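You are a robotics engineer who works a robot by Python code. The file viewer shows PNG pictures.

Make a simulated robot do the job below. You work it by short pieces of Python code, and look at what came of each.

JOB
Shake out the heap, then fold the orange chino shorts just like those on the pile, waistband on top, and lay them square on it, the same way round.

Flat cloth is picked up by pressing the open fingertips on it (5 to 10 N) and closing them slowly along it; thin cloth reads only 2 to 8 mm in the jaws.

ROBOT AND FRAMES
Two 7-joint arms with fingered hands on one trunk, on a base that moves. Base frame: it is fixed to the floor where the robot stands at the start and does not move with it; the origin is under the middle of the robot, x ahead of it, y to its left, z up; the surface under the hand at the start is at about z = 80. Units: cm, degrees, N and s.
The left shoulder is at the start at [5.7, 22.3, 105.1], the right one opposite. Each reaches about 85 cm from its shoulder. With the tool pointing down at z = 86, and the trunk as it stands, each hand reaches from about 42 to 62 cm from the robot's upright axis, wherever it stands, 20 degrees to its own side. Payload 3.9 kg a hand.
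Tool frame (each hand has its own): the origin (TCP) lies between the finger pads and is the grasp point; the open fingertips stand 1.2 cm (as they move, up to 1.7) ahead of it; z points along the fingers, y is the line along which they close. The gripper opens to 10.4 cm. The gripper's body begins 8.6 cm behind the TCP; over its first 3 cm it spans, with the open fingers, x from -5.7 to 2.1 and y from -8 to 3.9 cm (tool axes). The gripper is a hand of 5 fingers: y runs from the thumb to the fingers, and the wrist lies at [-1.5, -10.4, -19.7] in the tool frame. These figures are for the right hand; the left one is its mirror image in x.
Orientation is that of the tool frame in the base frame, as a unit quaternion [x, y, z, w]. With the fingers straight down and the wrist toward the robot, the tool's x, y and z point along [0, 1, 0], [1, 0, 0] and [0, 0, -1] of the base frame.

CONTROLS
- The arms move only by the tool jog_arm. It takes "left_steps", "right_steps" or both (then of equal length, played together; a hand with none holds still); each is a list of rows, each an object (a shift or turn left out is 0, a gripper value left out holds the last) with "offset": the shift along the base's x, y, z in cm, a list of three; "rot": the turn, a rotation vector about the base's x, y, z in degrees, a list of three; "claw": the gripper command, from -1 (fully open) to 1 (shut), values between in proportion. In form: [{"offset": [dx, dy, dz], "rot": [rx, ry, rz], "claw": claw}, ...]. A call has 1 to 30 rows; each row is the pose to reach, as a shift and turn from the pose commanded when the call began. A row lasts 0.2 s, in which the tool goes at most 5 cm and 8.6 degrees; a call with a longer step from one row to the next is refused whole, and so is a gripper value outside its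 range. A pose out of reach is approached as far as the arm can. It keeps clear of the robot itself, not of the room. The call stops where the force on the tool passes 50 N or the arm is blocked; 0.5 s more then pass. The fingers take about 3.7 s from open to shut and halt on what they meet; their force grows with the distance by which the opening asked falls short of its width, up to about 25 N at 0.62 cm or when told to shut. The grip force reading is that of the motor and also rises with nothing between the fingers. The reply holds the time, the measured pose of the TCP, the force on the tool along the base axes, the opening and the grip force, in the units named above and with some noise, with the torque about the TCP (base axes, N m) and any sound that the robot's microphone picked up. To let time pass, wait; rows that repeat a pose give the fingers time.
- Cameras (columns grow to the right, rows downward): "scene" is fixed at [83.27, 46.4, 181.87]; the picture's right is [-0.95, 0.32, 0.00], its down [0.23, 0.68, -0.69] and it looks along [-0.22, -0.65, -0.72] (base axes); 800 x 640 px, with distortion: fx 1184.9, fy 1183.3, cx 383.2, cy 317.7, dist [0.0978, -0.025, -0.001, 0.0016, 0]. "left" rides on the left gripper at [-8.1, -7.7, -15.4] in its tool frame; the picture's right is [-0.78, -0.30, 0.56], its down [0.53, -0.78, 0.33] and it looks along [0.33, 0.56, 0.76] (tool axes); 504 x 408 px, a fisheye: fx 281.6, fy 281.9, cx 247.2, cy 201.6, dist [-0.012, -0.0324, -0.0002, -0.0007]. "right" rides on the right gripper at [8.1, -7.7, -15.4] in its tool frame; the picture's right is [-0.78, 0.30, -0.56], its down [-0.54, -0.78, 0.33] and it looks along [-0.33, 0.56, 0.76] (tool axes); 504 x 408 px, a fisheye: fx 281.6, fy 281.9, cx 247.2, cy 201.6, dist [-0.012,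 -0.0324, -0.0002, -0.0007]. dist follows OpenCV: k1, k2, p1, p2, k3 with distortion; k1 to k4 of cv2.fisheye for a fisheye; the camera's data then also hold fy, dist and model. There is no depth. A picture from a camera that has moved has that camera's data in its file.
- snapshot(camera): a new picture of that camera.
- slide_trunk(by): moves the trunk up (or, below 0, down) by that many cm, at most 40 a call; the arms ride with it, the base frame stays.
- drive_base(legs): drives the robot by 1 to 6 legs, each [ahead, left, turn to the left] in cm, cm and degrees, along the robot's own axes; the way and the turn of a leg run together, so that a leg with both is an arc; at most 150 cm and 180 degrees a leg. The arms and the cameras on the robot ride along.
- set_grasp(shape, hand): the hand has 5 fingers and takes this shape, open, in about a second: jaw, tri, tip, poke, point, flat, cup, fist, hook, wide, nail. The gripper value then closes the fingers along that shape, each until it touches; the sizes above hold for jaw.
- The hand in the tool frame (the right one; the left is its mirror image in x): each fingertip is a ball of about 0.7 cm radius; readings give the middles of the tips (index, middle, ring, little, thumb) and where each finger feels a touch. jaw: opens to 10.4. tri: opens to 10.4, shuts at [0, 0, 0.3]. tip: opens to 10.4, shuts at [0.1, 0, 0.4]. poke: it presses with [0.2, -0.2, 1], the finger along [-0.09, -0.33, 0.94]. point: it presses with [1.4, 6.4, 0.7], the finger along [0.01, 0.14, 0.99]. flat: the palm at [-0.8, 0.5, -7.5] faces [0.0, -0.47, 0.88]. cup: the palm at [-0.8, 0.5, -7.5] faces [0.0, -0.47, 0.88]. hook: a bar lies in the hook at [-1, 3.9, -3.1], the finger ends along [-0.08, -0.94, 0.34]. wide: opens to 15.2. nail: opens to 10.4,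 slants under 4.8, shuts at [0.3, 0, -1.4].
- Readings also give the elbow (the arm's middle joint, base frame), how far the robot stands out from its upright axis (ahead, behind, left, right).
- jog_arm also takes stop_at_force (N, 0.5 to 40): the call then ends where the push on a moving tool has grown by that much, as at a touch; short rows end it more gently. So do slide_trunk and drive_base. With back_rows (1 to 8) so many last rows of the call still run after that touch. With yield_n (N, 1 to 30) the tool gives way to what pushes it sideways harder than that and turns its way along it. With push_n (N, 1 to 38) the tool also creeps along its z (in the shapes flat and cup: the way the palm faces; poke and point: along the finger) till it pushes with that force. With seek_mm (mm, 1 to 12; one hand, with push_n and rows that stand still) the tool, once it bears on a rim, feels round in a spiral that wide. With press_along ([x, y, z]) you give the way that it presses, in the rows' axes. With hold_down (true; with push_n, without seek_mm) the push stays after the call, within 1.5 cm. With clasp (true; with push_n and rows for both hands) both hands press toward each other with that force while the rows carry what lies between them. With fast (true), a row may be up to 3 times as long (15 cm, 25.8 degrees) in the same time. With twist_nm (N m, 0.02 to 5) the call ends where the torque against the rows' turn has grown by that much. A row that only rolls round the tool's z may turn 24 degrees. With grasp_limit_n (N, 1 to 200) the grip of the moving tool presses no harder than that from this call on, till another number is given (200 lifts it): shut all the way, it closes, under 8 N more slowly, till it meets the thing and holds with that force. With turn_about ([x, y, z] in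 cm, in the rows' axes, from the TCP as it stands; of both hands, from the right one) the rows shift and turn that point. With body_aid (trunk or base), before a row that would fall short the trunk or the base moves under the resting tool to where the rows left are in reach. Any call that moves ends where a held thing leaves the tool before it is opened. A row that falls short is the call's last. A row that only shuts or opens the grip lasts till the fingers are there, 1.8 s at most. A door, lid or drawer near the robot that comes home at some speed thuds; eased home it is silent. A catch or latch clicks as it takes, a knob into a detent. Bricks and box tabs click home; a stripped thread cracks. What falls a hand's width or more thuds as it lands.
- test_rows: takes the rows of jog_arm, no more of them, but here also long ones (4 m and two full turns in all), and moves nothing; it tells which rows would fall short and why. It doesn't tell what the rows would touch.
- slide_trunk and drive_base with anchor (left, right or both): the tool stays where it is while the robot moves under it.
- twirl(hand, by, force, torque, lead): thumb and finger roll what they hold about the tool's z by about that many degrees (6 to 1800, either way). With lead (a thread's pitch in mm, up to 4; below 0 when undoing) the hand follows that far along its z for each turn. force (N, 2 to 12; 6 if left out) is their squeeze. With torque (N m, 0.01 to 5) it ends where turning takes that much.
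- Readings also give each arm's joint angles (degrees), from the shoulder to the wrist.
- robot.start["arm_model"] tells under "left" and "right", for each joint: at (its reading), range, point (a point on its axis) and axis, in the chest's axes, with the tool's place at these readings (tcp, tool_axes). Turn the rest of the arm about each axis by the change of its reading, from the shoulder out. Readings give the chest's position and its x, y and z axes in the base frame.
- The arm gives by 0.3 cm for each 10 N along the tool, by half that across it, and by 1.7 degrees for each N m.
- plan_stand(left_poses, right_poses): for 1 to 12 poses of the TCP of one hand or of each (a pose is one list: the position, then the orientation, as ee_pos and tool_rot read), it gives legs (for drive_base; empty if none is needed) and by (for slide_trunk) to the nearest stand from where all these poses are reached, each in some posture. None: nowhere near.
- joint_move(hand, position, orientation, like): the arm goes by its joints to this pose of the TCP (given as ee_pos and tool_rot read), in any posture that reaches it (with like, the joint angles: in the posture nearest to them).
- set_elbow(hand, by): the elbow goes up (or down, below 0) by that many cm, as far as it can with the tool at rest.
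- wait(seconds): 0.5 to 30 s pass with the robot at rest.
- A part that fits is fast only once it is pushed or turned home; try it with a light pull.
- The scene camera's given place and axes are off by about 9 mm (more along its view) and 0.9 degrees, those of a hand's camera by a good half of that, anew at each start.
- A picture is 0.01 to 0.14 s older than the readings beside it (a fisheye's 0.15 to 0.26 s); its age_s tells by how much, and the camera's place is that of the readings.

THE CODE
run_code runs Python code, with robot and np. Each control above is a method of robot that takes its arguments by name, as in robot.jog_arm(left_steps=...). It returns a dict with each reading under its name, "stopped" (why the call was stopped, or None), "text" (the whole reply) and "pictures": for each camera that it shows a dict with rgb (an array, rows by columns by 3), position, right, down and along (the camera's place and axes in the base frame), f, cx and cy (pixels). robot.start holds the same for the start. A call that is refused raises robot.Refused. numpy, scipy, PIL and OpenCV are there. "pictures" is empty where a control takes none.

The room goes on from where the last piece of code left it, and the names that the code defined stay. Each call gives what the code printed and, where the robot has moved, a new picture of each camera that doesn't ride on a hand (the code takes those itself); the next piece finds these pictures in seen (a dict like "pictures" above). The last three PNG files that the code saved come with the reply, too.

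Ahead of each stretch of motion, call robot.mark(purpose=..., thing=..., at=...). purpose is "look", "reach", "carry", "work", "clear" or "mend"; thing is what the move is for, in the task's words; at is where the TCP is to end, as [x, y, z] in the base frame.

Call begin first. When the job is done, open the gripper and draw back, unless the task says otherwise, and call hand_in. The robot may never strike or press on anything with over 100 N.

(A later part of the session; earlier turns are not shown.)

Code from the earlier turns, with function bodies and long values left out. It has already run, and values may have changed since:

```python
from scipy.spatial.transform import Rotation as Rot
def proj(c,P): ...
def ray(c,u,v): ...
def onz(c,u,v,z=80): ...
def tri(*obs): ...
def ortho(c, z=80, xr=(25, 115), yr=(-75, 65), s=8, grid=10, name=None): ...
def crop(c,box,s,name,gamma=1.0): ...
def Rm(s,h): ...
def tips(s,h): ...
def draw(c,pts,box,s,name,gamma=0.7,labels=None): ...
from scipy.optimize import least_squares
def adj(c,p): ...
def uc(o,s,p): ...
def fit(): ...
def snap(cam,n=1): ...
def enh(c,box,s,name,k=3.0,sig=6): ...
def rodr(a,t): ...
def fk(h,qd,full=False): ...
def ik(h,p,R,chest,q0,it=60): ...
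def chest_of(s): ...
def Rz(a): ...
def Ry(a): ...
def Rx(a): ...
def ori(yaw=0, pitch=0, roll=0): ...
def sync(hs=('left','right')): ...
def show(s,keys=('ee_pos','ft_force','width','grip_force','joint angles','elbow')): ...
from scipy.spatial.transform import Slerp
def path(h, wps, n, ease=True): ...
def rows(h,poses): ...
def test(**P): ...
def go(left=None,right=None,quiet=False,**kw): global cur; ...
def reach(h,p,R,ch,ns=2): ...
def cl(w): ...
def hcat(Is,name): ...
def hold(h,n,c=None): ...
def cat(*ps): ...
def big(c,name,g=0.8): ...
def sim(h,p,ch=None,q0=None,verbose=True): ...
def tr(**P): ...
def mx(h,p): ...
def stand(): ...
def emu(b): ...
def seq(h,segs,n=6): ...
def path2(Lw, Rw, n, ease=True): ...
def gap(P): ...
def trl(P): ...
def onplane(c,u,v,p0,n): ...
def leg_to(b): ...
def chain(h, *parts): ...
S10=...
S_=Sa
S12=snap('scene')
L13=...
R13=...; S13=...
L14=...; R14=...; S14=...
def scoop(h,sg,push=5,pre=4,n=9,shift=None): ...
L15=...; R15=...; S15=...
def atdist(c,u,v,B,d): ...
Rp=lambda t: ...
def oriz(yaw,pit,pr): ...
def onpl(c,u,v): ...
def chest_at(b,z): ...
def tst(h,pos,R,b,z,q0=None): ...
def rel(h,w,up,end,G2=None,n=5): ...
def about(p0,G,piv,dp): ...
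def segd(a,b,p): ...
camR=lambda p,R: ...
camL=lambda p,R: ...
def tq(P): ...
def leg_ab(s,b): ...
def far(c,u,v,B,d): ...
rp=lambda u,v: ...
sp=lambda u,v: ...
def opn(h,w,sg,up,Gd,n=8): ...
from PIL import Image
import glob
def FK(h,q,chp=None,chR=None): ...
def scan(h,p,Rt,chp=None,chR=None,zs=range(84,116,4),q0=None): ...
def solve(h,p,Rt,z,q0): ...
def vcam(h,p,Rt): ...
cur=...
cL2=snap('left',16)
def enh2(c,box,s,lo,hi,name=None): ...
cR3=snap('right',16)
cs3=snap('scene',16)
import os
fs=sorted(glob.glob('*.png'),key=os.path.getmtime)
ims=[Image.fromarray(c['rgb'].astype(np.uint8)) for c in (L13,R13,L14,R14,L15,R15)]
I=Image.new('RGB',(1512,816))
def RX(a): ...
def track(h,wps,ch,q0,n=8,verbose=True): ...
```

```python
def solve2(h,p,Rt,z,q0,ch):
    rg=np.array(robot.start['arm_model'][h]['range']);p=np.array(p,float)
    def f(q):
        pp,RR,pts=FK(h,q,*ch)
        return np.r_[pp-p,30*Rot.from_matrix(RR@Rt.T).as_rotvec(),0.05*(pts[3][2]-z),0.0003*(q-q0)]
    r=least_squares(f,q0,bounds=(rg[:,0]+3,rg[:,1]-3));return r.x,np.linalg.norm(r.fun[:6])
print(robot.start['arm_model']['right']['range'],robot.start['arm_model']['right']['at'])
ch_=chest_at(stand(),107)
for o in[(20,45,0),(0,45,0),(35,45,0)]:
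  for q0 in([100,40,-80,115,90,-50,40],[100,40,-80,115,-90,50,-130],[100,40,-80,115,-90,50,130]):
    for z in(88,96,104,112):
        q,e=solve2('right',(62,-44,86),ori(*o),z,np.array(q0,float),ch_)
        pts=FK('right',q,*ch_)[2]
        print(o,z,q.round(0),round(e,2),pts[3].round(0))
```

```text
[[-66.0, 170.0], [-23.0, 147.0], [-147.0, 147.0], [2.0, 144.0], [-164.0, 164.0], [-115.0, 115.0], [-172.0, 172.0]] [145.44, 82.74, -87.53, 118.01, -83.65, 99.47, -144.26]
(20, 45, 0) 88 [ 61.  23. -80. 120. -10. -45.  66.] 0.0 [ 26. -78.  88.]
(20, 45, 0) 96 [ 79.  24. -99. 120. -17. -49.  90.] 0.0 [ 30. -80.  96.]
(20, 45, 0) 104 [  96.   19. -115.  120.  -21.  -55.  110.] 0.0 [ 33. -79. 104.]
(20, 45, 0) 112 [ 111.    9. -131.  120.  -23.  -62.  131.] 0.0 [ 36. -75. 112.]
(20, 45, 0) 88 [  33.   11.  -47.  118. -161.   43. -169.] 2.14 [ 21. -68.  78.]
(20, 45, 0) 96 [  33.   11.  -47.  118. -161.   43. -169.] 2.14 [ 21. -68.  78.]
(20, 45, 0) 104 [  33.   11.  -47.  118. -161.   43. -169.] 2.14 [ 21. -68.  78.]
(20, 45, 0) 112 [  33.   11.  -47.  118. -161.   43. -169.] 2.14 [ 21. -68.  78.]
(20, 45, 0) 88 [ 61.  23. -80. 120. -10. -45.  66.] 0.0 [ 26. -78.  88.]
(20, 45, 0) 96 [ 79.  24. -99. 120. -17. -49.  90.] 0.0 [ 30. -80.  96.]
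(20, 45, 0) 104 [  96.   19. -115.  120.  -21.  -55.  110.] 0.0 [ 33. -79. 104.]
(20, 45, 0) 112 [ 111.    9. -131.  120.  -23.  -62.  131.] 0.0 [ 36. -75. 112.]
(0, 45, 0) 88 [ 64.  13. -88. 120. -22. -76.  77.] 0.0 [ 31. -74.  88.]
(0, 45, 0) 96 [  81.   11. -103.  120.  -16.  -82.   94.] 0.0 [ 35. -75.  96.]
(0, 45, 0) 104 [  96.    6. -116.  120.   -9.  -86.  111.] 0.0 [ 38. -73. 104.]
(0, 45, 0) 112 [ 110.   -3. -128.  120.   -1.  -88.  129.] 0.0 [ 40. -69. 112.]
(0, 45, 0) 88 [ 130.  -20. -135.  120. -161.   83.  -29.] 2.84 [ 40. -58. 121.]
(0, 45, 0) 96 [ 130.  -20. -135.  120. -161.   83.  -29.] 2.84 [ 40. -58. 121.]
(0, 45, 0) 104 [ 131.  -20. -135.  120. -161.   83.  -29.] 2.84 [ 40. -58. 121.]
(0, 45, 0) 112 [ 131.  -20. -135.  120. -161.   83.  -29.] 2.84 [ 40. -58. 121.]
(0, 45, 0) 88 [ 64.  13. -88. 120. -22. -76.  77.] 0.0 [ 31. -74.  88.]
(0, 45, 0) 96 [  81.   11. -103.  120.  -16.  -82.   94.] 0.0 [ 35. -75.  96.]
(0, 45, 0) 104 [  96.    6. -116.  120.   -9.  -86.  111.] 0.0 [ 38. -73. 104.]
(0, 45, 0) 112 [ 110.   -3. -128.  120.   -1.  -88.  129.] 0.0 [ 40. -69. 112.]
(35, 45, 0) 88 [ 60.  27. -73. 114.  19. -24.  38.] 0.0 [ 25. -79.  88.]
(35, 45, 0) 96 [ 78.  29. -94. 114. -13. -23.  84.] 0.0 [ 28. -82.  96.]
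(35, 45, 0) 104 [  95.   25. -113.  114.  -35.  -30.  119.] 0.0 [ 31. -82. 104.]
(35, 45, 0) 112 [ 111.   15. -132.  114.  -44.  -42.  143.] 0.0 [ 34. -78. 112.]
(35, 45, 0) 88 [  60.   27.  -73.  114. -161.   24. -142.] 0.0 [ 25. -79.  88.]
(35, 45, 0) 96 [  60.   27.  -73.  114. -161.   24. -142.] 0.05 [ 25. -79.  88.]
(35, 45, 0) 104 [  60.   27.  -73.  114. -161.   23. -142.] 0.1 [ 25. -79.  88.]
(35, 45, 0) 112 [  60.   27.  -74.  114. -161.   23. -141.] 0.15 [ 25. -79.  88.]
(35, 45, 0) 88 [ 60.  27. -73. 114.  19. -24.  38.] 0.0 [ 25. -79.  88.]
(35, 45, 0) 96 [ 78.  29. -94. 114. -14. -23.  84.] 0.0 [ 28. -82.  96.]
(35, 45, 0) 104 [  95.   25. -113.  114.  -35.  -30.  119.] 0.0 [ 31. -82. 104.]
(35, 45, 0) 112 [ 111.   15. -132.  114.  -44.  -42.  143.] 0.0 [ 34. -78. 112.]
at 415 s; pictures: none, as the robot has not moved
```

```python
ch_=chest_at(stand(),107)
def seqR(GR,th=65): return [((62,-44,86),GR),((62,-56,110),RX(th*.7)@GR),((62,-50,134),RX(th)@GR),((62,-68,120),RX(th)@GR),((62,-70,110),RX(th*.8)@GR),((62,-58,97),RX(th*.35)@GR),((62,-45,86),GR),((54,-47,88),GR)]
GR=ori(20,45,0);q,e=solve2('right',(55,-46,88),GR,98,np.array([79,24,-99,120,-17,-49,90.]),ch_);print(q.round(0),e)
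track('right',seqR(GR),ch_,q)
qR=track('right',[((57,-62,112),ori(10,12,0))],ch_,cur['right_joint angles'])[-1]
for o in[(45,35,0),(35,25,0),(55,45,0)]:
    GR=ori(*o);print(o)
    track('right',[((56,-48,88),GR)]+seqR(GR,55),ch_,qR)
```

```text
[  82.   32. -103.  135.  -19.  -56.   90.] 4.9229611849499355e-06
  right [ 62. -44.  86.] [  82.   23. -101.  120.  -18.  -50.   93.] err 0.0 el [ 31. -80.  97.] wr [ 42. -53.  93.] min el y,z -83 97
  right [ 62. -56. 110.] [ 88.  45. -74. 122.   2. -27. 124.] err 0.0 el [ 21. -87. 103.] wr [ 42. -67. 108.] min el y,z -87 98
  right [ 62. -50. 134.] [116.  30. -66. 110.  32. -43. 132.] err 0.0 el [ 27. -83. 116.] wr [ 42. -60. 129.] min el y,z -87 104
  right [ 62. -68. 120.] [ 93.  54. -67. 110.  24. -10. 128.] err 0.0 el [ 16. -89. 105.] wr [ 42. -78. 115.] min el y,z -89 105
  right [ 62. -70. 110.] [ 82.  57. -68. 108.  13.  -0. 120.] err 0.0 el [ 14. -89. 102.] wr [ 42. -81. 107.] min el y,z -89 102
  right [ 62. -58.  97.] [ 77.  48. -78. 120.  -5. -20. 101.] err 0.0 el [ 18. -87.  98.] wr [ 42. -69. 100.] min el y,z -88 98
  right [ 62. -45.  86.] [ 74.  26. -93. 120. -15. -46.  83.] err 0.0 el [ 28. -81.  94.] wr [ 42. -54.  93.] min el y,z -86 94
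  right [ 54. -47.  88.] [ 73.  36. -94. 137. -17. -52.  82.] err 0.0 el [ 23. -84.  95.] wr [ 34. -56.  95.] min el y,z -84 94
  right [ 57. -62. 112.] [ 128.   40.  -84.  106.  -87.   65. -145.] err 0.0 el [ 21. -84. 120.] wr [ 43. -66. 129.] min el y,z -84 120
(45, 35, 0)
  right [ 56. -48.  88.] [  87.   40.  -94.  121. -133.   15. -149.] err 0.0 el [ 23. -86. 101.] wr [ 43. -63.  98.] min el y,z -87 101
  right [ 62. -44.  86.] [  85.   27.  -93.  108. -134.   15. -149.] err 0.0 el [ 29. -82.  99.] wr [ 49. -59.  96.] min el y,z -85 99
  right [ 62. -56. 110.] [ 120.   41. -115.  102. -118.  -31. -113.] err 0.0 el [ 22. -86. 115.] wr [ 49. -74. 109.] min el y,z -86 102
  right [ 62. -50. 134.] [ 132.   33.  -98.   96.  -95.  -17. -104.] err 0.0 el [ 23. -82. 122.] wr [ 49. -67. 127.] min el y,z -85 116
  right [ 62. -68. 120.] [ 125.   45. -117.   86. -122.  -47.  -85.] err 0.0 el [ 19. -86. 116.] wr [ 49. -85. 113.] min el y,z -86 116
  right [ 62. -70. 110.] [ 119.   45. -123.   82. -131.  -53.  -91.] err 0.0 el [ 20. -87. 114.] wr [ 49. -88. 107.] min el y,z -87 114
  right [ 62. -58.  97.] [ 114.   40. -121.  100. -134.  -28. -118.] err 0.0 el [ 23. -86. 113.] wr [ 49. -76. 102.] min el y,z -87 113
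  right [ 62. -45.  86.] [  89.   28.  -98.  108. -139.   11. -141.] err 0.0 el [ 29. -82. 101.] wr [ 49. -60.  96.] min el y,z -86 101
  right [ 54. -47.  88.] [  86.   41.  -94.  126. -142.   18. -140.] err 0.0 el [ 23. -86. 101.] wr [ 41. -62.  98.] min el y,z -86 101
(35, 25, 0)
  right [ 56. -48.  88.] [  93.   36.  -94.  125. -141.   35. -130.] err 0.0 el [ 26. -85. 104.] wr [ 42. -59. 101.] min el y,z -86 104
  right [ 62. -44.  86.] [  90.   23.  -94.  112. -143.   34. -130.] err 0.0 el [ 32. -81. 102.] wr [ 48. -55.  99.] min el y,z -84 102
  right [ 62. -56. 110.] [ 140.   34. -134.  103. -112.  -29. -102.] err 0.0 el [ 21. -82. 124.] wr [ 48. -73. 113.] min el y,z -85 104
  right [ 62. -50. 134.] [ 158.   24. -129.   90. -106.  -29.  -68.] err 0.0 el [ 19. -75. 132.] wr [ 48. -68. 132.] min el y,z -81 125
  right [ 62. -68. 120.] [ 143.   37. -141.   84. -120.  -51.  -72.] err 0.0 el [ 19. -83. 124.] wr [ 48. -86. 118.] min el y,z -83 124
  right [ 62. -70. 110.] [ 137.   38. -144.   84. -127.  -52.  -83.] err 0.0 el [ 20. -84. 122.] wr [ 48. -88. 112.] min el y,z -84 122
  right [ 62. -58.  97.] [ 130.   35. -133.  105. -122.  -19. -117.] err 0.0 el [ 23. -83. 120.] wr [ 48. -73. 106.] min el y,z -84 120
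  right [ 62. -45.  86.] [  94.   24.  -98.  112. -143.   31. -127.] err 0.0 el [ 31. -81. 104.] wr [ 48. -56.  99.] min el y,z -85 104
  right [ 54. -47.  88.] [  94.   36.  -96.  130. -146.   37. -124.] err 0.0 el [ 26. -85. 104.] wr [ 40. -58. 101.] min el y,z -85 104
(55, 45, 0)
  right [ 56. -48.  88.] [ 105.   36. -121.  113. -115.  -20. -163.] err 0.0 el [ 26. -85. 109.] wr [ 45. -66.  95.] min el y,z -87 106
  right [ 62. -44.  86.] [ 100.   23. -118.  100. -113.  -20. -163.] err 0.0 el [ 32. -81. 106.] wr [ 51. -62.  93.] min el y,z -85 106
  right [ 62. -56. 110.] [ 114.   38. -117.   97. -112.  -49. -124.] err 0.0 el [ 24. -85. 113.] wr [ 51. -74. 104.] min el y,z -85 108
  right [ 62. -50. 134.] [ 127.   31.  -98.   97.  -80.  -33. -126.] err 0.0 el [ 25. -82. 120.] wr [ 51. -66. 123.] min el y,z -85 114
  right [ 62. -68. 120.] [ 116.   43. -113.   85. -112.  -57. -100.] err 0.0 el [ 21. -86. 113.] wr [ 51. -84. 109.] min el y,z -86 113
  right [ 62. -70. 110.] [ 111.   42. -119.   77. -123.  -66. -102.] err 0.0 el [ 22. -87. 111.] wr [ 51. -88. 102.] min el y,z -87 111
  right [ 62. -58.  97.] [ 109.   37. -122.   91. -131.  -47. -126.] err 0.0 el [ 25. -85. 110.] wr [ 51. -77.  97.] min el y,z -86 110
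  right [ 62. -45.  86.] [  97.   26. -113.  100. -125.  -18. -153.] err 0.0 el [ 31. -82. 105.] wr [ 51. -63.  93.] min el y,z -85 105
  right [ 54. -47.  88.] [  96.   40. -110.  118. -125.  -11. -159.] err 0.0 el [ 23. -86. 105.] wr [ 43. -65.  95.] min el y,z -86 105
at 415 s; pictures: none, as the robot has not moved
```

```python
GR=ori(15,45,0)
q1,e=solve2('right',(55.5,-46.5,91),GR,100,np.array([85,30,-103,132,-19,-56,92.]),ch_);print(q1.round(0),e)
for s_ in np.linspace(0,1,11):
    pp,RR,pts=FK('right',qR+(q1-qR)*s_,*ch_)
    print(round(s_,1),'tcp',pp.round(0),'cam',(pp+RR@[8.1,-7.7,-15.4]).round(0),'el',pts[3].round(0),'wr',pts[5].round(0))
track('right',seqR(GR),ch_,q1)
# waistband corner measures
enh2(cs3,(120,310,330,400),6,10,170,'a.png')
enh2(cL2,(420,230,504,400),7,10,190,'b.png')
enh2(cR3,(40,95,190,215),8,10,190,'c.png')
```

```text
[  87.   30. -101.  137.  -12.  -65.   90.] 5.714581712838713e-06
0.0 tcp [ 57. -62. 112.] cam [ 45. -56. 125.] el [ 21. -84. 120.] wr [ 43. -66. 129.]
0.1 tcp [ 57. -54. 110.] cam [ 47. -55. 126.] el [ 22. -84. 118.] wr [ 44. -65. 125.]
0.2 tcp [ 56. -48. 110.] cam [ 50. -56. 126.] el [ 23. -85. 116.] wr [ 45. -64. 121.]
0.3 tcp [ 56. -44. 112.] cam [ 53. -58. 124.] el [ 25. -85. 115.] wr [ 45. -63. 117.]
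0.4 tcp [ 56. -42. 113.] cam [ 55. -60. 118.] el [ 25. -85. 113.] wr [ 45. -61. 114.]
0.5 tcp [ 57. -42. 113.] cam [ 55. -61. 109.] el [ 26. -85. 111.] wr [ 44. -60. 110.]
0.6 tcp [ 59. -43. 111.] cam [ 52. -59. 101.] el [ 27. -84. 109.] wr [ 43. -59. 107.]
0.7 tcp [ 60. -45. 107.] cam [ 48. -54.  96.] el [ 28. -84. 106.] wr [ 41. -57. 104.]
0.8 tcp [ 59. -46. 102.] cam [ 43. -49.  93.] el [ 28. -84. 104.] wr [ 40. -56. 101.]
0.9 tcp [ 58. -46.  96.] cam [ 39. -45.  94.] el [ 28. -83. 102.] wr [ 38. -55.  99.]
1.0 tcp [ 56. -47.  91.] cam [ 38. -43.  96.] el [ 28. -83. 100.] wr [ 35. -53.  98.]
  right [ 62. -44.  86.] [  82.   21. -102.  121.  -18.  -58.   93.] err 0.0 el [ 32. -79.  97.] wr [ 42. -51.  93.] min el y,z -82 97
  right [ 62. -56. 110.] [ 91.  45. -75. 124.   9. -34. 122.] err 0.0 el [ 21. -87. 104.] wr [ 42. -66. 110.] min el y,z -87 98
  right [ 62. -50. 134.] [118.  29. -65. 110.  39. -48. 129.] err 0.0 el [ 27. -82. 117.] wr [ 42. -59. 130.] min el y,z -87 106
  right [ 62. -68. 120.] [ 98.  55. -70. 111.  35. -16. 121.] err 0.0 el [ 16. -89. 107.] wr [ 42. -77. 116.] min el y,z -89 107
  right [ 62. -70. 110.] [ 87.  58. -72. 111.  24.  -7. 113.] err 0.0 el [ 13. -89. 103.] wr [ 42. -79. 109.] min el y,z -89 103
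  right [ 62. -58.  97.] [ 76.  46. -76. 123.   0. -28.  96.] err 0.0 el [ 19. -87.  98.] wr [ 42. -67. 100.] min el y,z -89 98
  right [ 62. -45.  86.] [ 70.  23. -91. 121. -16. -54.  80.] err 0.0 el [ 29. -79.  92.] wr [ 42. -52.  93.] min el y,z -86 92
  right [ 54. -47.  88.] [ 69.  33. -92. 138. -17. -61.  79.] err 0.0 el [ 24. -83.  92.] wr [ 34. -54.  95.] min el y,z -83 92
at 415 s; pictures: a.png, b.png, c.png
```

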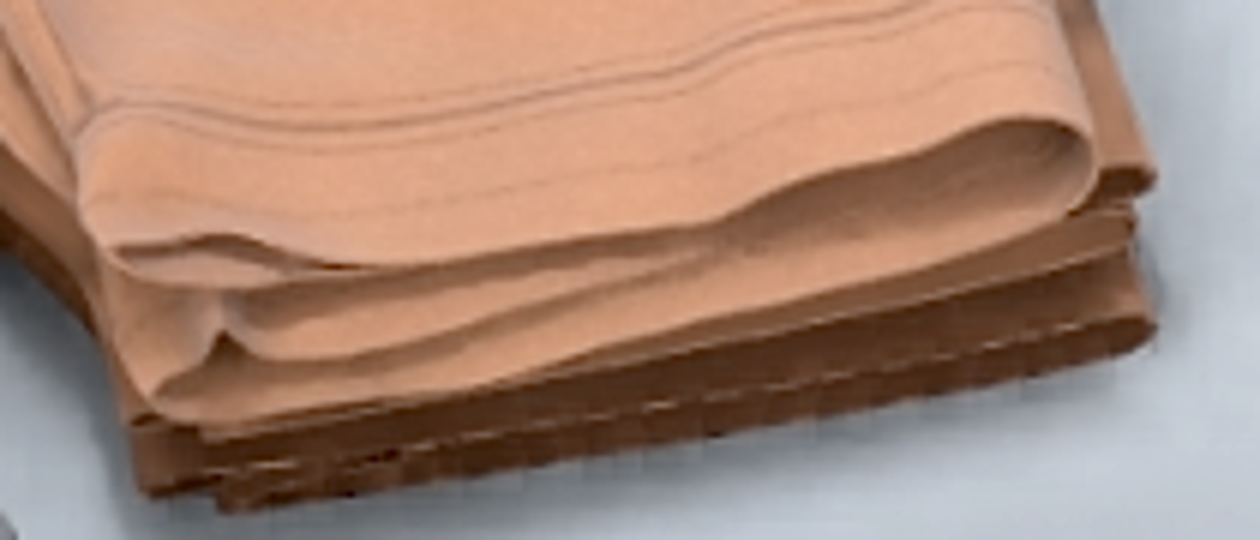

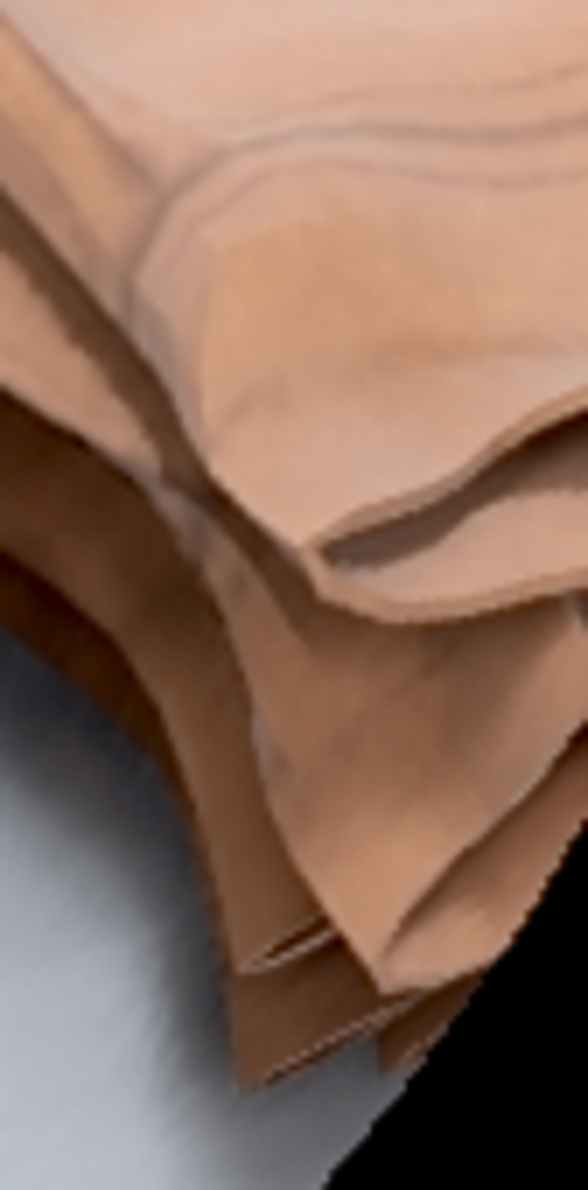

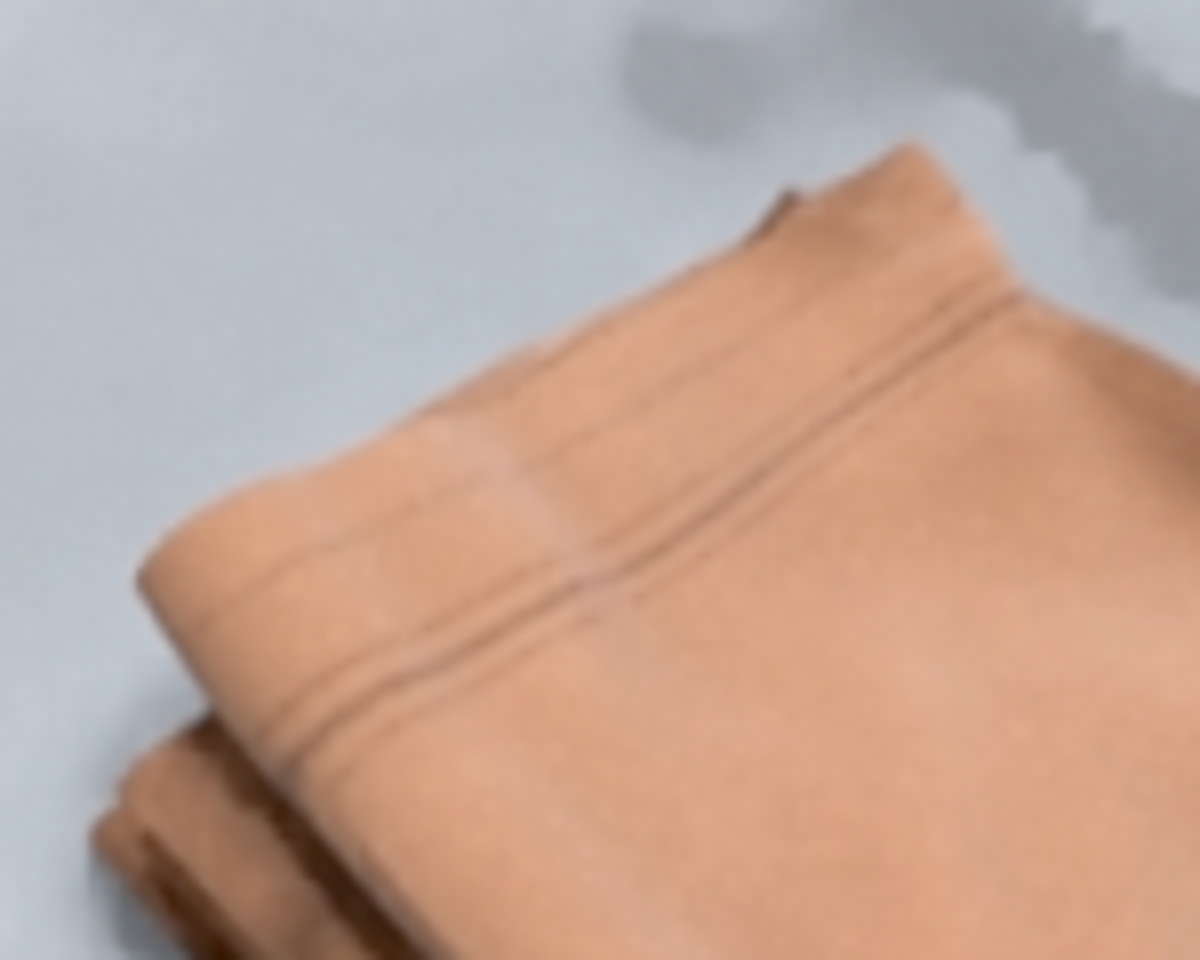

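```python
GL=ori(-82,45,0);pL=np.array([76.3,-38.5,85.8])
robot.mark(purpose='mend',thing='waistband of the orange chino shorts',at=pL.tolist())
cur=robot.slide_trunk(by=11);sync();show(cur)
p0=np.array(cur['left_ee_pos'])
P=dict(left=path('left',[((83,-42,92.5),ori(-82,50,-3),cl(5.6)),(pL,GL,cl(6.0))],11))
print(tq(P));sim('left',P['left'])
```

```text
stopped: None t 416.7
left {'ee_pos': [90.71, -56.42, 99.85], 'ft_force': [-0.8, -0.1, 0.6], 'width': 4.94, 'grip_force': 0.0, 'joint angles': [90.0, 19.7, -82.5, 12.8, 4.7, 69.6, 84.2], 'elbow': [63.8, -24.5, 103.8]}
right {'ee_pos': [57.17, -62.03, 111.79], 'ft_force': [0.5, -0.5, 0.0], 'width': 3.92, 'grip_force': 0.1, 'joint angles': [109.4, 36.2, -63.0, 108.0, -98.3, 78.8, -144.4], 'elbow': [24.8, -84.8, 114.2]}
[16.68, -34.4, -29.2] [17.97, -34.92, 108.15] [-19.8, 19.3]
OK
   left [ 70.  73. -83.  96.   7.  30.  66.] err 0.0 elbow [ 56.   5. 102.] wrist [ 75. -17.  92.]
at 417 s; pictures: scene
```

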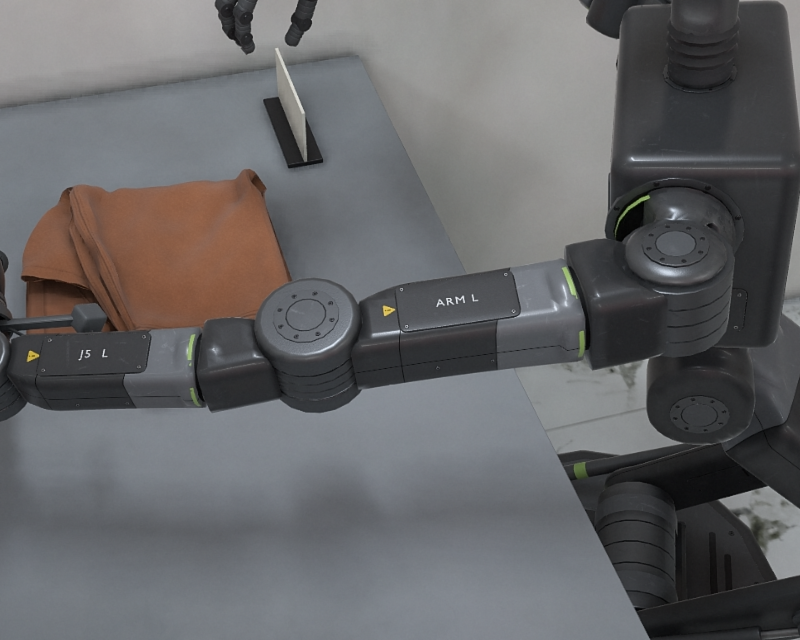

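```python
go(**P)
cL4=snap('left',12);cs4=snap('scene',8)
Image.fromarray(cL4['rgb'].astype(np.uint8)).resize((1260,1020),Image.LANCZOS).save('a.png')
enh2(cL4,(250,150,470,330),6,5,200,'b.png')
```

```text
stopped: None t 419.5
left {'ee_pos': [76.12, -38.26, 86.06], 'ft_force': [-0.4, 0.2, -0.2], 'width': 5.92, 'grip_force': 0.1, 'joint angles': [66.8, 73.3, -79.1, 96.3, 4.3, 29.9, 68.0], 'elbow': [55.7, 4.8, 102.2]}
right {'ee_pos': [57.12, -61.87, 111.94], 'ft_force': [0.5, -0.7, -0.4], 'width': 3.92, 'grip_force': 0.0, 'joint angles': [109.5, 36.2, -63.1, 107.8, -98.3, 78.8, -144.6], 'elbow': [24.8, -84.8, 114.2]}
[16.68, -34.4, -29.2] [17.84, -34.73, 108.17] [-19.8, 19.3]
at 419 s; pictures: scene, a.png, b.png
```

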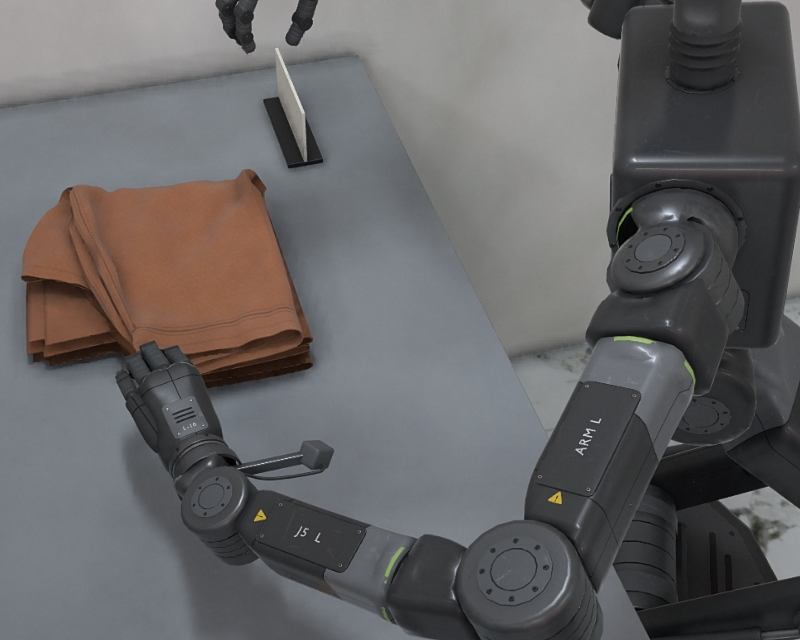

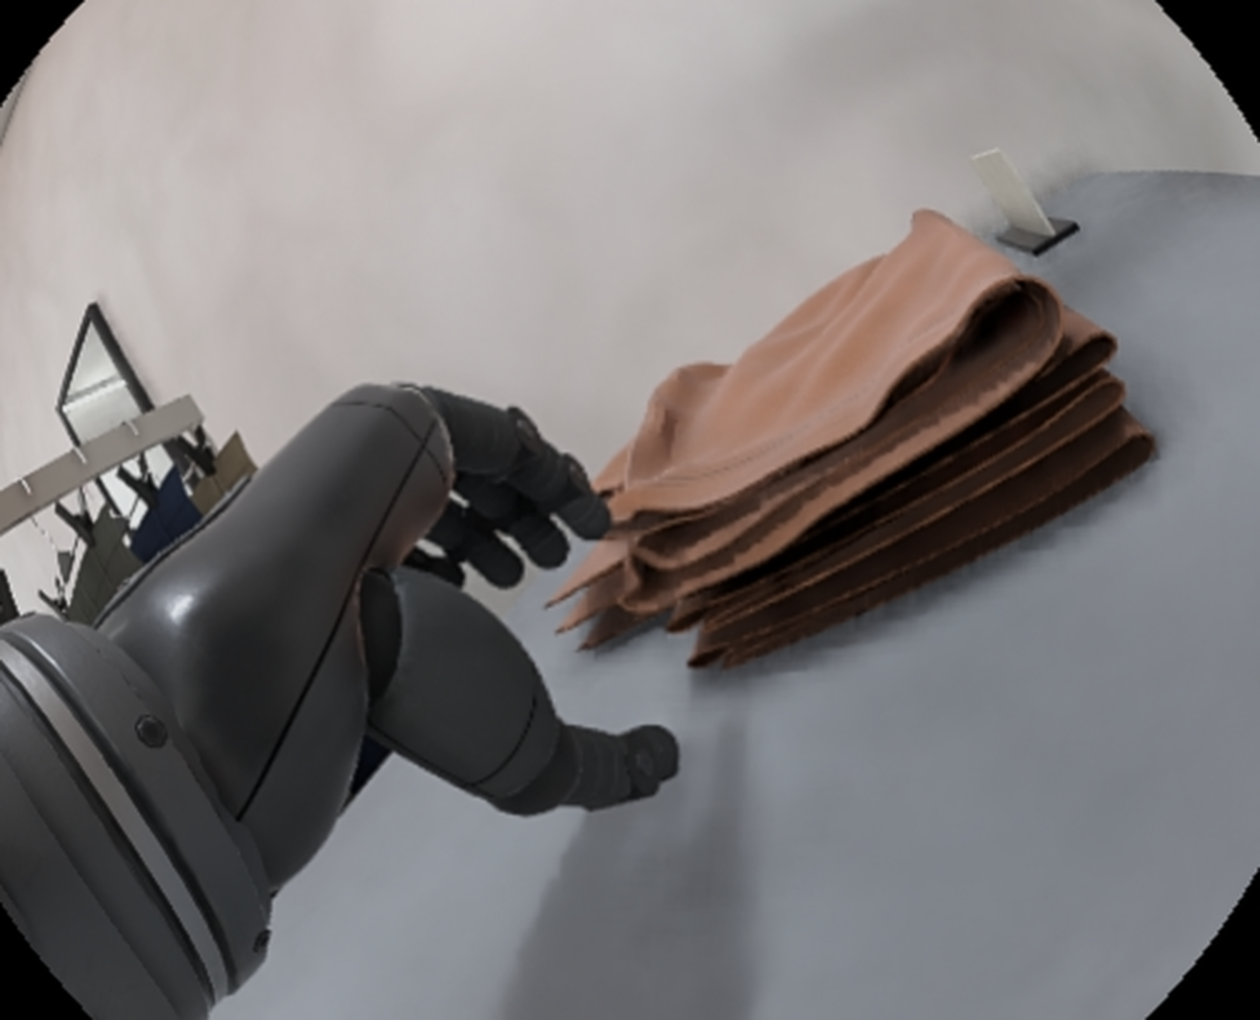

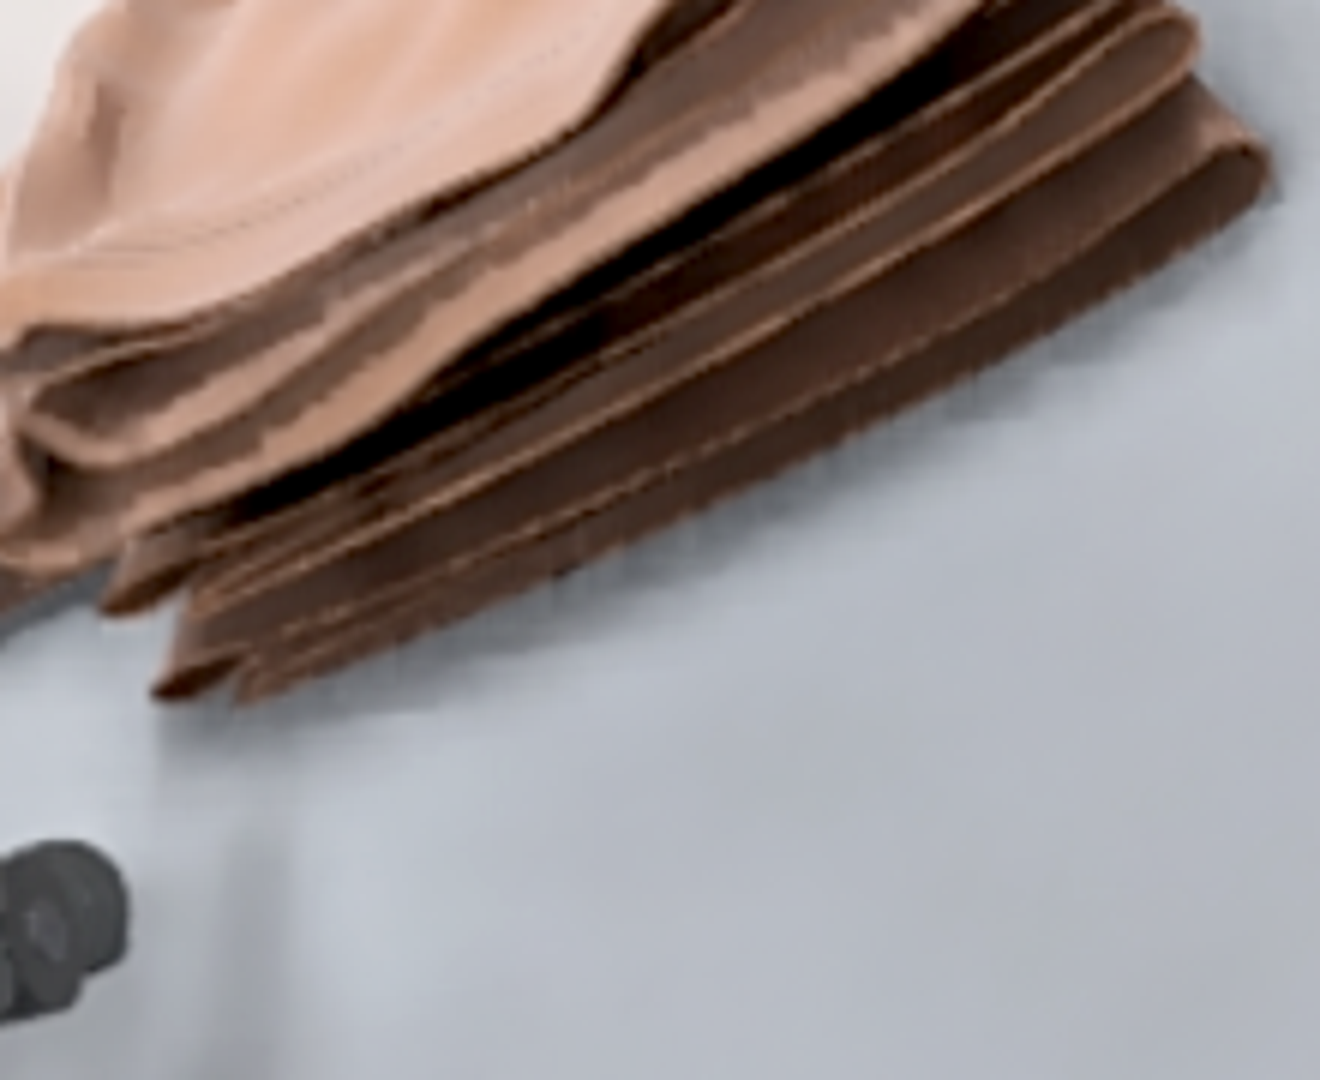

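```python
o=-0.5
def T(*a): 
    r=tri(*[(c,u+o,v+o) for c,u,v in a]);return np.round(r[0],1),r[1]
print('lower far',T((cL2,475,370.7),(cs3,145,376.7),(cL4,250,241.2)))
print('pile far',T((cL2,454.3,368.6),(cs3,142.5,380),(cL4,267.2,251.2)))
print('upper far',T((cL2,465,309.3),(cs3,138.7,351.3)))
print('nose',T((cs3,302.8,337.5),(cL4,424,128),(cR3,57.5,167.5)))
print('pile near',T((cs3,312.5,339.7),(cL4,446,138)))
# lowest layer's edge and the pile's top edge, by rays from the left camera against the scene camera's curves
def curve_tri(c1,pts1,c2,pts2):
    pts2=np.array(pts2,float);t=np.linspace(0,len(pts2)-1,200);C2=np.c_[np.interp(t,range(len(pts2)),pts2[:,0]),np.interp(t,range(len(pts2)),pts2[:,1])]
    for u,v in pts1:
        best=min((T((c1,u,v),(c2,*w)) for w in C2[::2]),key=lambda r:sum(r[1]));print('  ',best)
low_s=[(120+x/6,310+y/6) for x,y in[(150,400),(190,420),(300,412),(450,393),(600,345),(760,297),(900,265),(1040,222),(1090,190)]]
low_l=[(x/2.5,y/2.5) for x,y in[(648,612),(700,594),(790,552),(835,510),(950,440),(1020,385)]]
curve_tri(cL4,low_l,cs3,low_s)
top_s=[(120+x/6,310+y/6) for x,y in[(112,248),(230,236),(340,266),(450,262),(600,232),(710,220),(820,178),(1020,118),(1080,130)]]
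top_l=[(x/2.5,y/2.5) for x,y in[(640,511),(700,510),(800,465),(870,422),(935,345),(1010,278)]]
curve_tri(cL4,top_l,cs3,top_s)
print(tips(cur,'left').round(1))
enh2(cL4,(360,90,470,190),10,0,140,'a.png')
enh2(cL4,(230,180,330,280),10,0,190,'b.png')
```

```text
lower far (array([ 78.3, -43.4,  84.8]), [0.17, 0.23, 0.15])
pile far (array([ 78.7, -45.3,  82.4]), [0.31, 0.4, 0.17])
upper far (array([ 78.1, -46.3,  85.7]), [0.13, 0.13])
nose (array([ 60.8, -42.1,  85.9]), [0.28, 0.3, 0.05])
pile near (array([ 59.2, -43.6,  83.7]), [0.18, 0.18])
   (array([ 77.2, -42.5,  84.5]), [0.0, 0.0])
   (array([ 75.2, -42.4,  84.2]), [0.03, 0.03])
   (array([ 71.8, -42.4,  84. ]), [0.05, 0.05])
   (array([ 69.8, -42. ,  84.6]), [0.04, 0.04])
   (array([ 65.8, -42.2,  84.5]), [0.03, 0.03])
   (array([ 63.1, -41.9,  84.9]), [0.05, 0.05])
   (array([ 75.7, -43.7,  87.4]), [0.01, 0.01])
   (array([ 73.9, -43.6,  86.3]), [0.01, 0.01])
   (array([ 70.3, -43.5,  85.9]), [0.02, 0.02])
   (array([ 67.6, -43. ,  86. ]), [0.02, 0.02])
   (array([ 64.7, -42.5,  87. ]), [0.04, 0.04])
   (array([ 61.8, -42.2,  87.5]), [0.02, 0.02])
[[ 75.9 -41.2  88.3]
 [ 77.6 -40.9  88.5]
 [ 79.3 -40.5  88.7]
 [ 80.6 -39.5  89.7]
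 [ 75.7 -35.8  83.2]]
at 419 s; pictures: a.png, b.png
```

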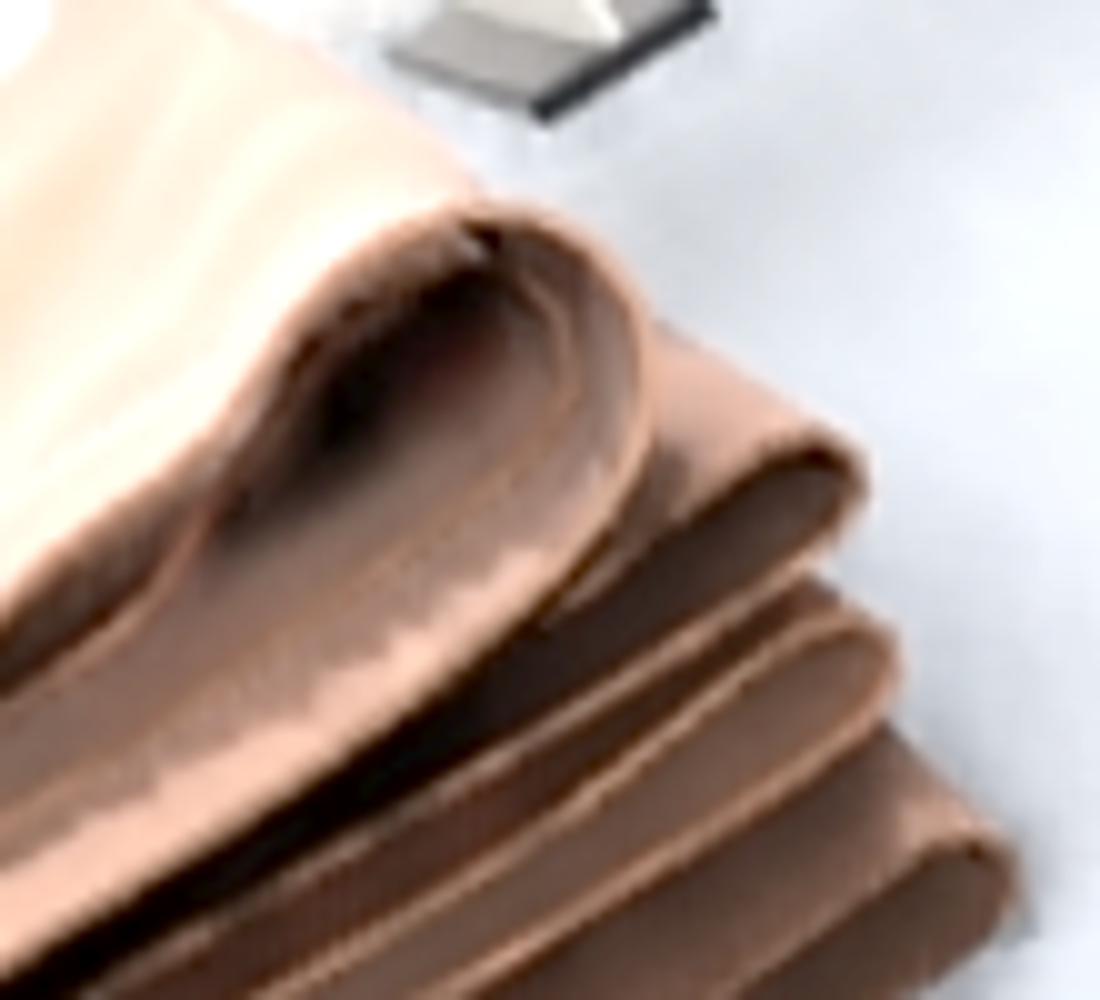

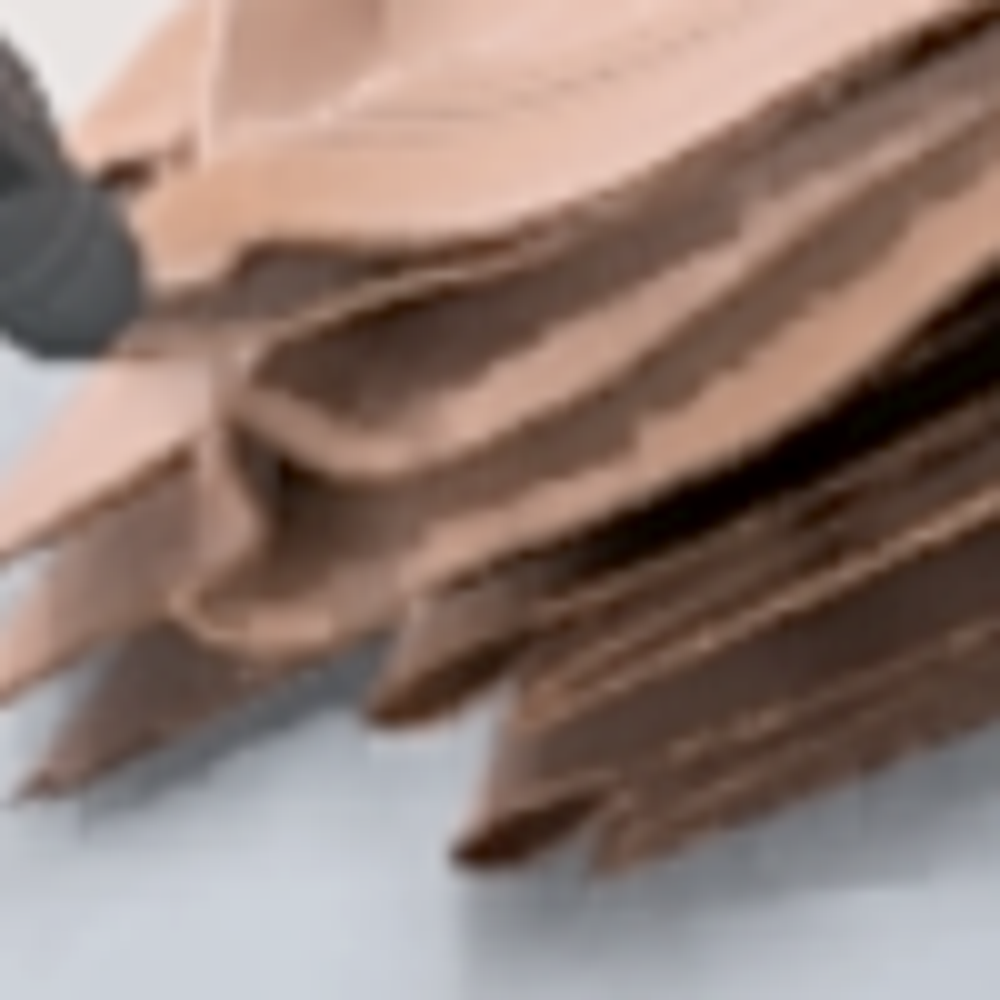

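```python
CH=(np.array(cur['chest position']),np.array(cur['chest axes']).T)
GR=ori(15,48,0);pR=np.array([56,-47.7,88.3])
q1,e=solve2('right',pR,GR,99,np.array([85,30,-103,132,-19,-56,92.]),CH);print(q1.round(0),e)
q0=np.array(cur['right_joint angles'])
for s_ in np.linspace(0,1,11):
    pp,RR,pts=FK('right',q0+(q1-q0)*s_,*CH)
    print(round(s_,1),'tcp',pp.round(0),'cam',(pp+RR@[8.1,-7.7,-15.4]).round(0),'el',pts[3].round(0),'wr',pts[5].round(0))
```

```text
[  81.   32. -107.  133.  -27.  -60.   97.] 5.955575029528867e-06
0.0 tcp [ 57. -62. 112.] cam [ 45. -55. 126.] el [ 25. -85. 114.] wr [ 43. -66. 129.]
0.1 tcp [ 57. -54. 110.] cam [ 47. -54. 126.] el [ 25. -85. 113.] wr [ 45. -65. 125.]
0.2 tcp [ 56. -48. 110.] cam [ 50. -55. 126.] el [ 26. -85. 111.] wr [ 45. -63. 121.]
0.3 tcp [ 56. -43. 110.] cam [ 53. -57. 123.] el [ 26. -85. 110.] wr [ 46. -62. 117.]
0.4 tcp [ 56. -42. 111.] cam [ 56. -60. 117.] el [ 27. -84. 108.] wr [ 46. -61. 113.]
0.5 tcp [ 57. -42. 111.] cam [ 56. -60. 108.] el [ 27. -84. 107.] wr [ 45. -60. 109.]
0.6 tcp [ 59. -43. 109.] cam [ 53. -59. 100.] el [ 27. -84. 105.] wr [ 44. -59. 105.]
0.7 tcp [ 60. -44. 105.] cam [ 48. -55.  94.] el [ 27. -84. 104.] wr [ 42. -58. 102.]
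0.8 tcp [ 59. -45.  99.] cam [ 43. -50.  91.] el [ 27. -84. 102.] wr [ 40. -57.  99.]
0.9 tcp [ 58. -46.  94.] cam [ 39. -46.  91.] el [ 27. -83. 101.] wr [ 38. -56.  96.]
1.0 tcp [ 56. -48.  88.] cam [ 38. -44.  93.] el [ 26. -83.  99.] wr [ 35. -55.  94.]
at 419 s; pictures: none, as the robot has not moved
```

```python
robot.mark(purpose='mend',thing='waistband of the orange chino shorts',at=pR.tolist())
cur=robot.joint_move(hand='right',position=pR.tolist(),orientation=Rot.from_matrix(GR).as_quat().tolist(),like=q1.tolist());sync();show(cur)
cR4=snap('right',12)
Image.fromarray(cR4['rgb'].astype(np.uint8)).resize((1260,1020),Image.LANCZOS).save('a.png')
print(tips(cur,'right').round(1))
print(proj(cR4,np.array([[60.8,-42.1,85.9],[59.2,-43.6,83.7],[61.8,-42.2,87.5],[63.1,-41.9,84.9]])).round(0))
```

```text
stopped: None t 425.5
left {'ee_pos': [76.12, -38.28, 86.02], 'ft_force': [-0.5, 0.1, 0.0], 'width': 5.92, 'grip_force': 0.0, 'joint angles': [67.0, 73.3, -79.2, 96.3, 4.2, 29.8, 68.2], 'elbow': [55.7, 4.8, 102.2]}
right {'ee_pos': [56.03, -47.75, 88.3], 'ft_force': [0.3, -0.4, 0.1], 'width': 3.92, 'grip_force': 0.0, 'joint angles': [83.5, 31.5, -108.8, 133.5, -26.9, -61.9, 98.5], 'elbow': [27.0, -83.3, 99.9]}
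[16.68, -34.4, -29.2] [17.86, -34.71, 108.09] [-19.8, 19.3]
[[ 57.9 -46.6  90.1]
 [ 58.3 -48.3  90. ]
 [ 58.6 -49.8  90.4]
 [ 58.2 -51.6  91.3]
 [ 54.4 -48.1  86. ]]
[[176. 221.]
 [172. 256.]
 [189. 206.]
 [174. 223.]]
at 426 s; pictures: scene, a.png
```

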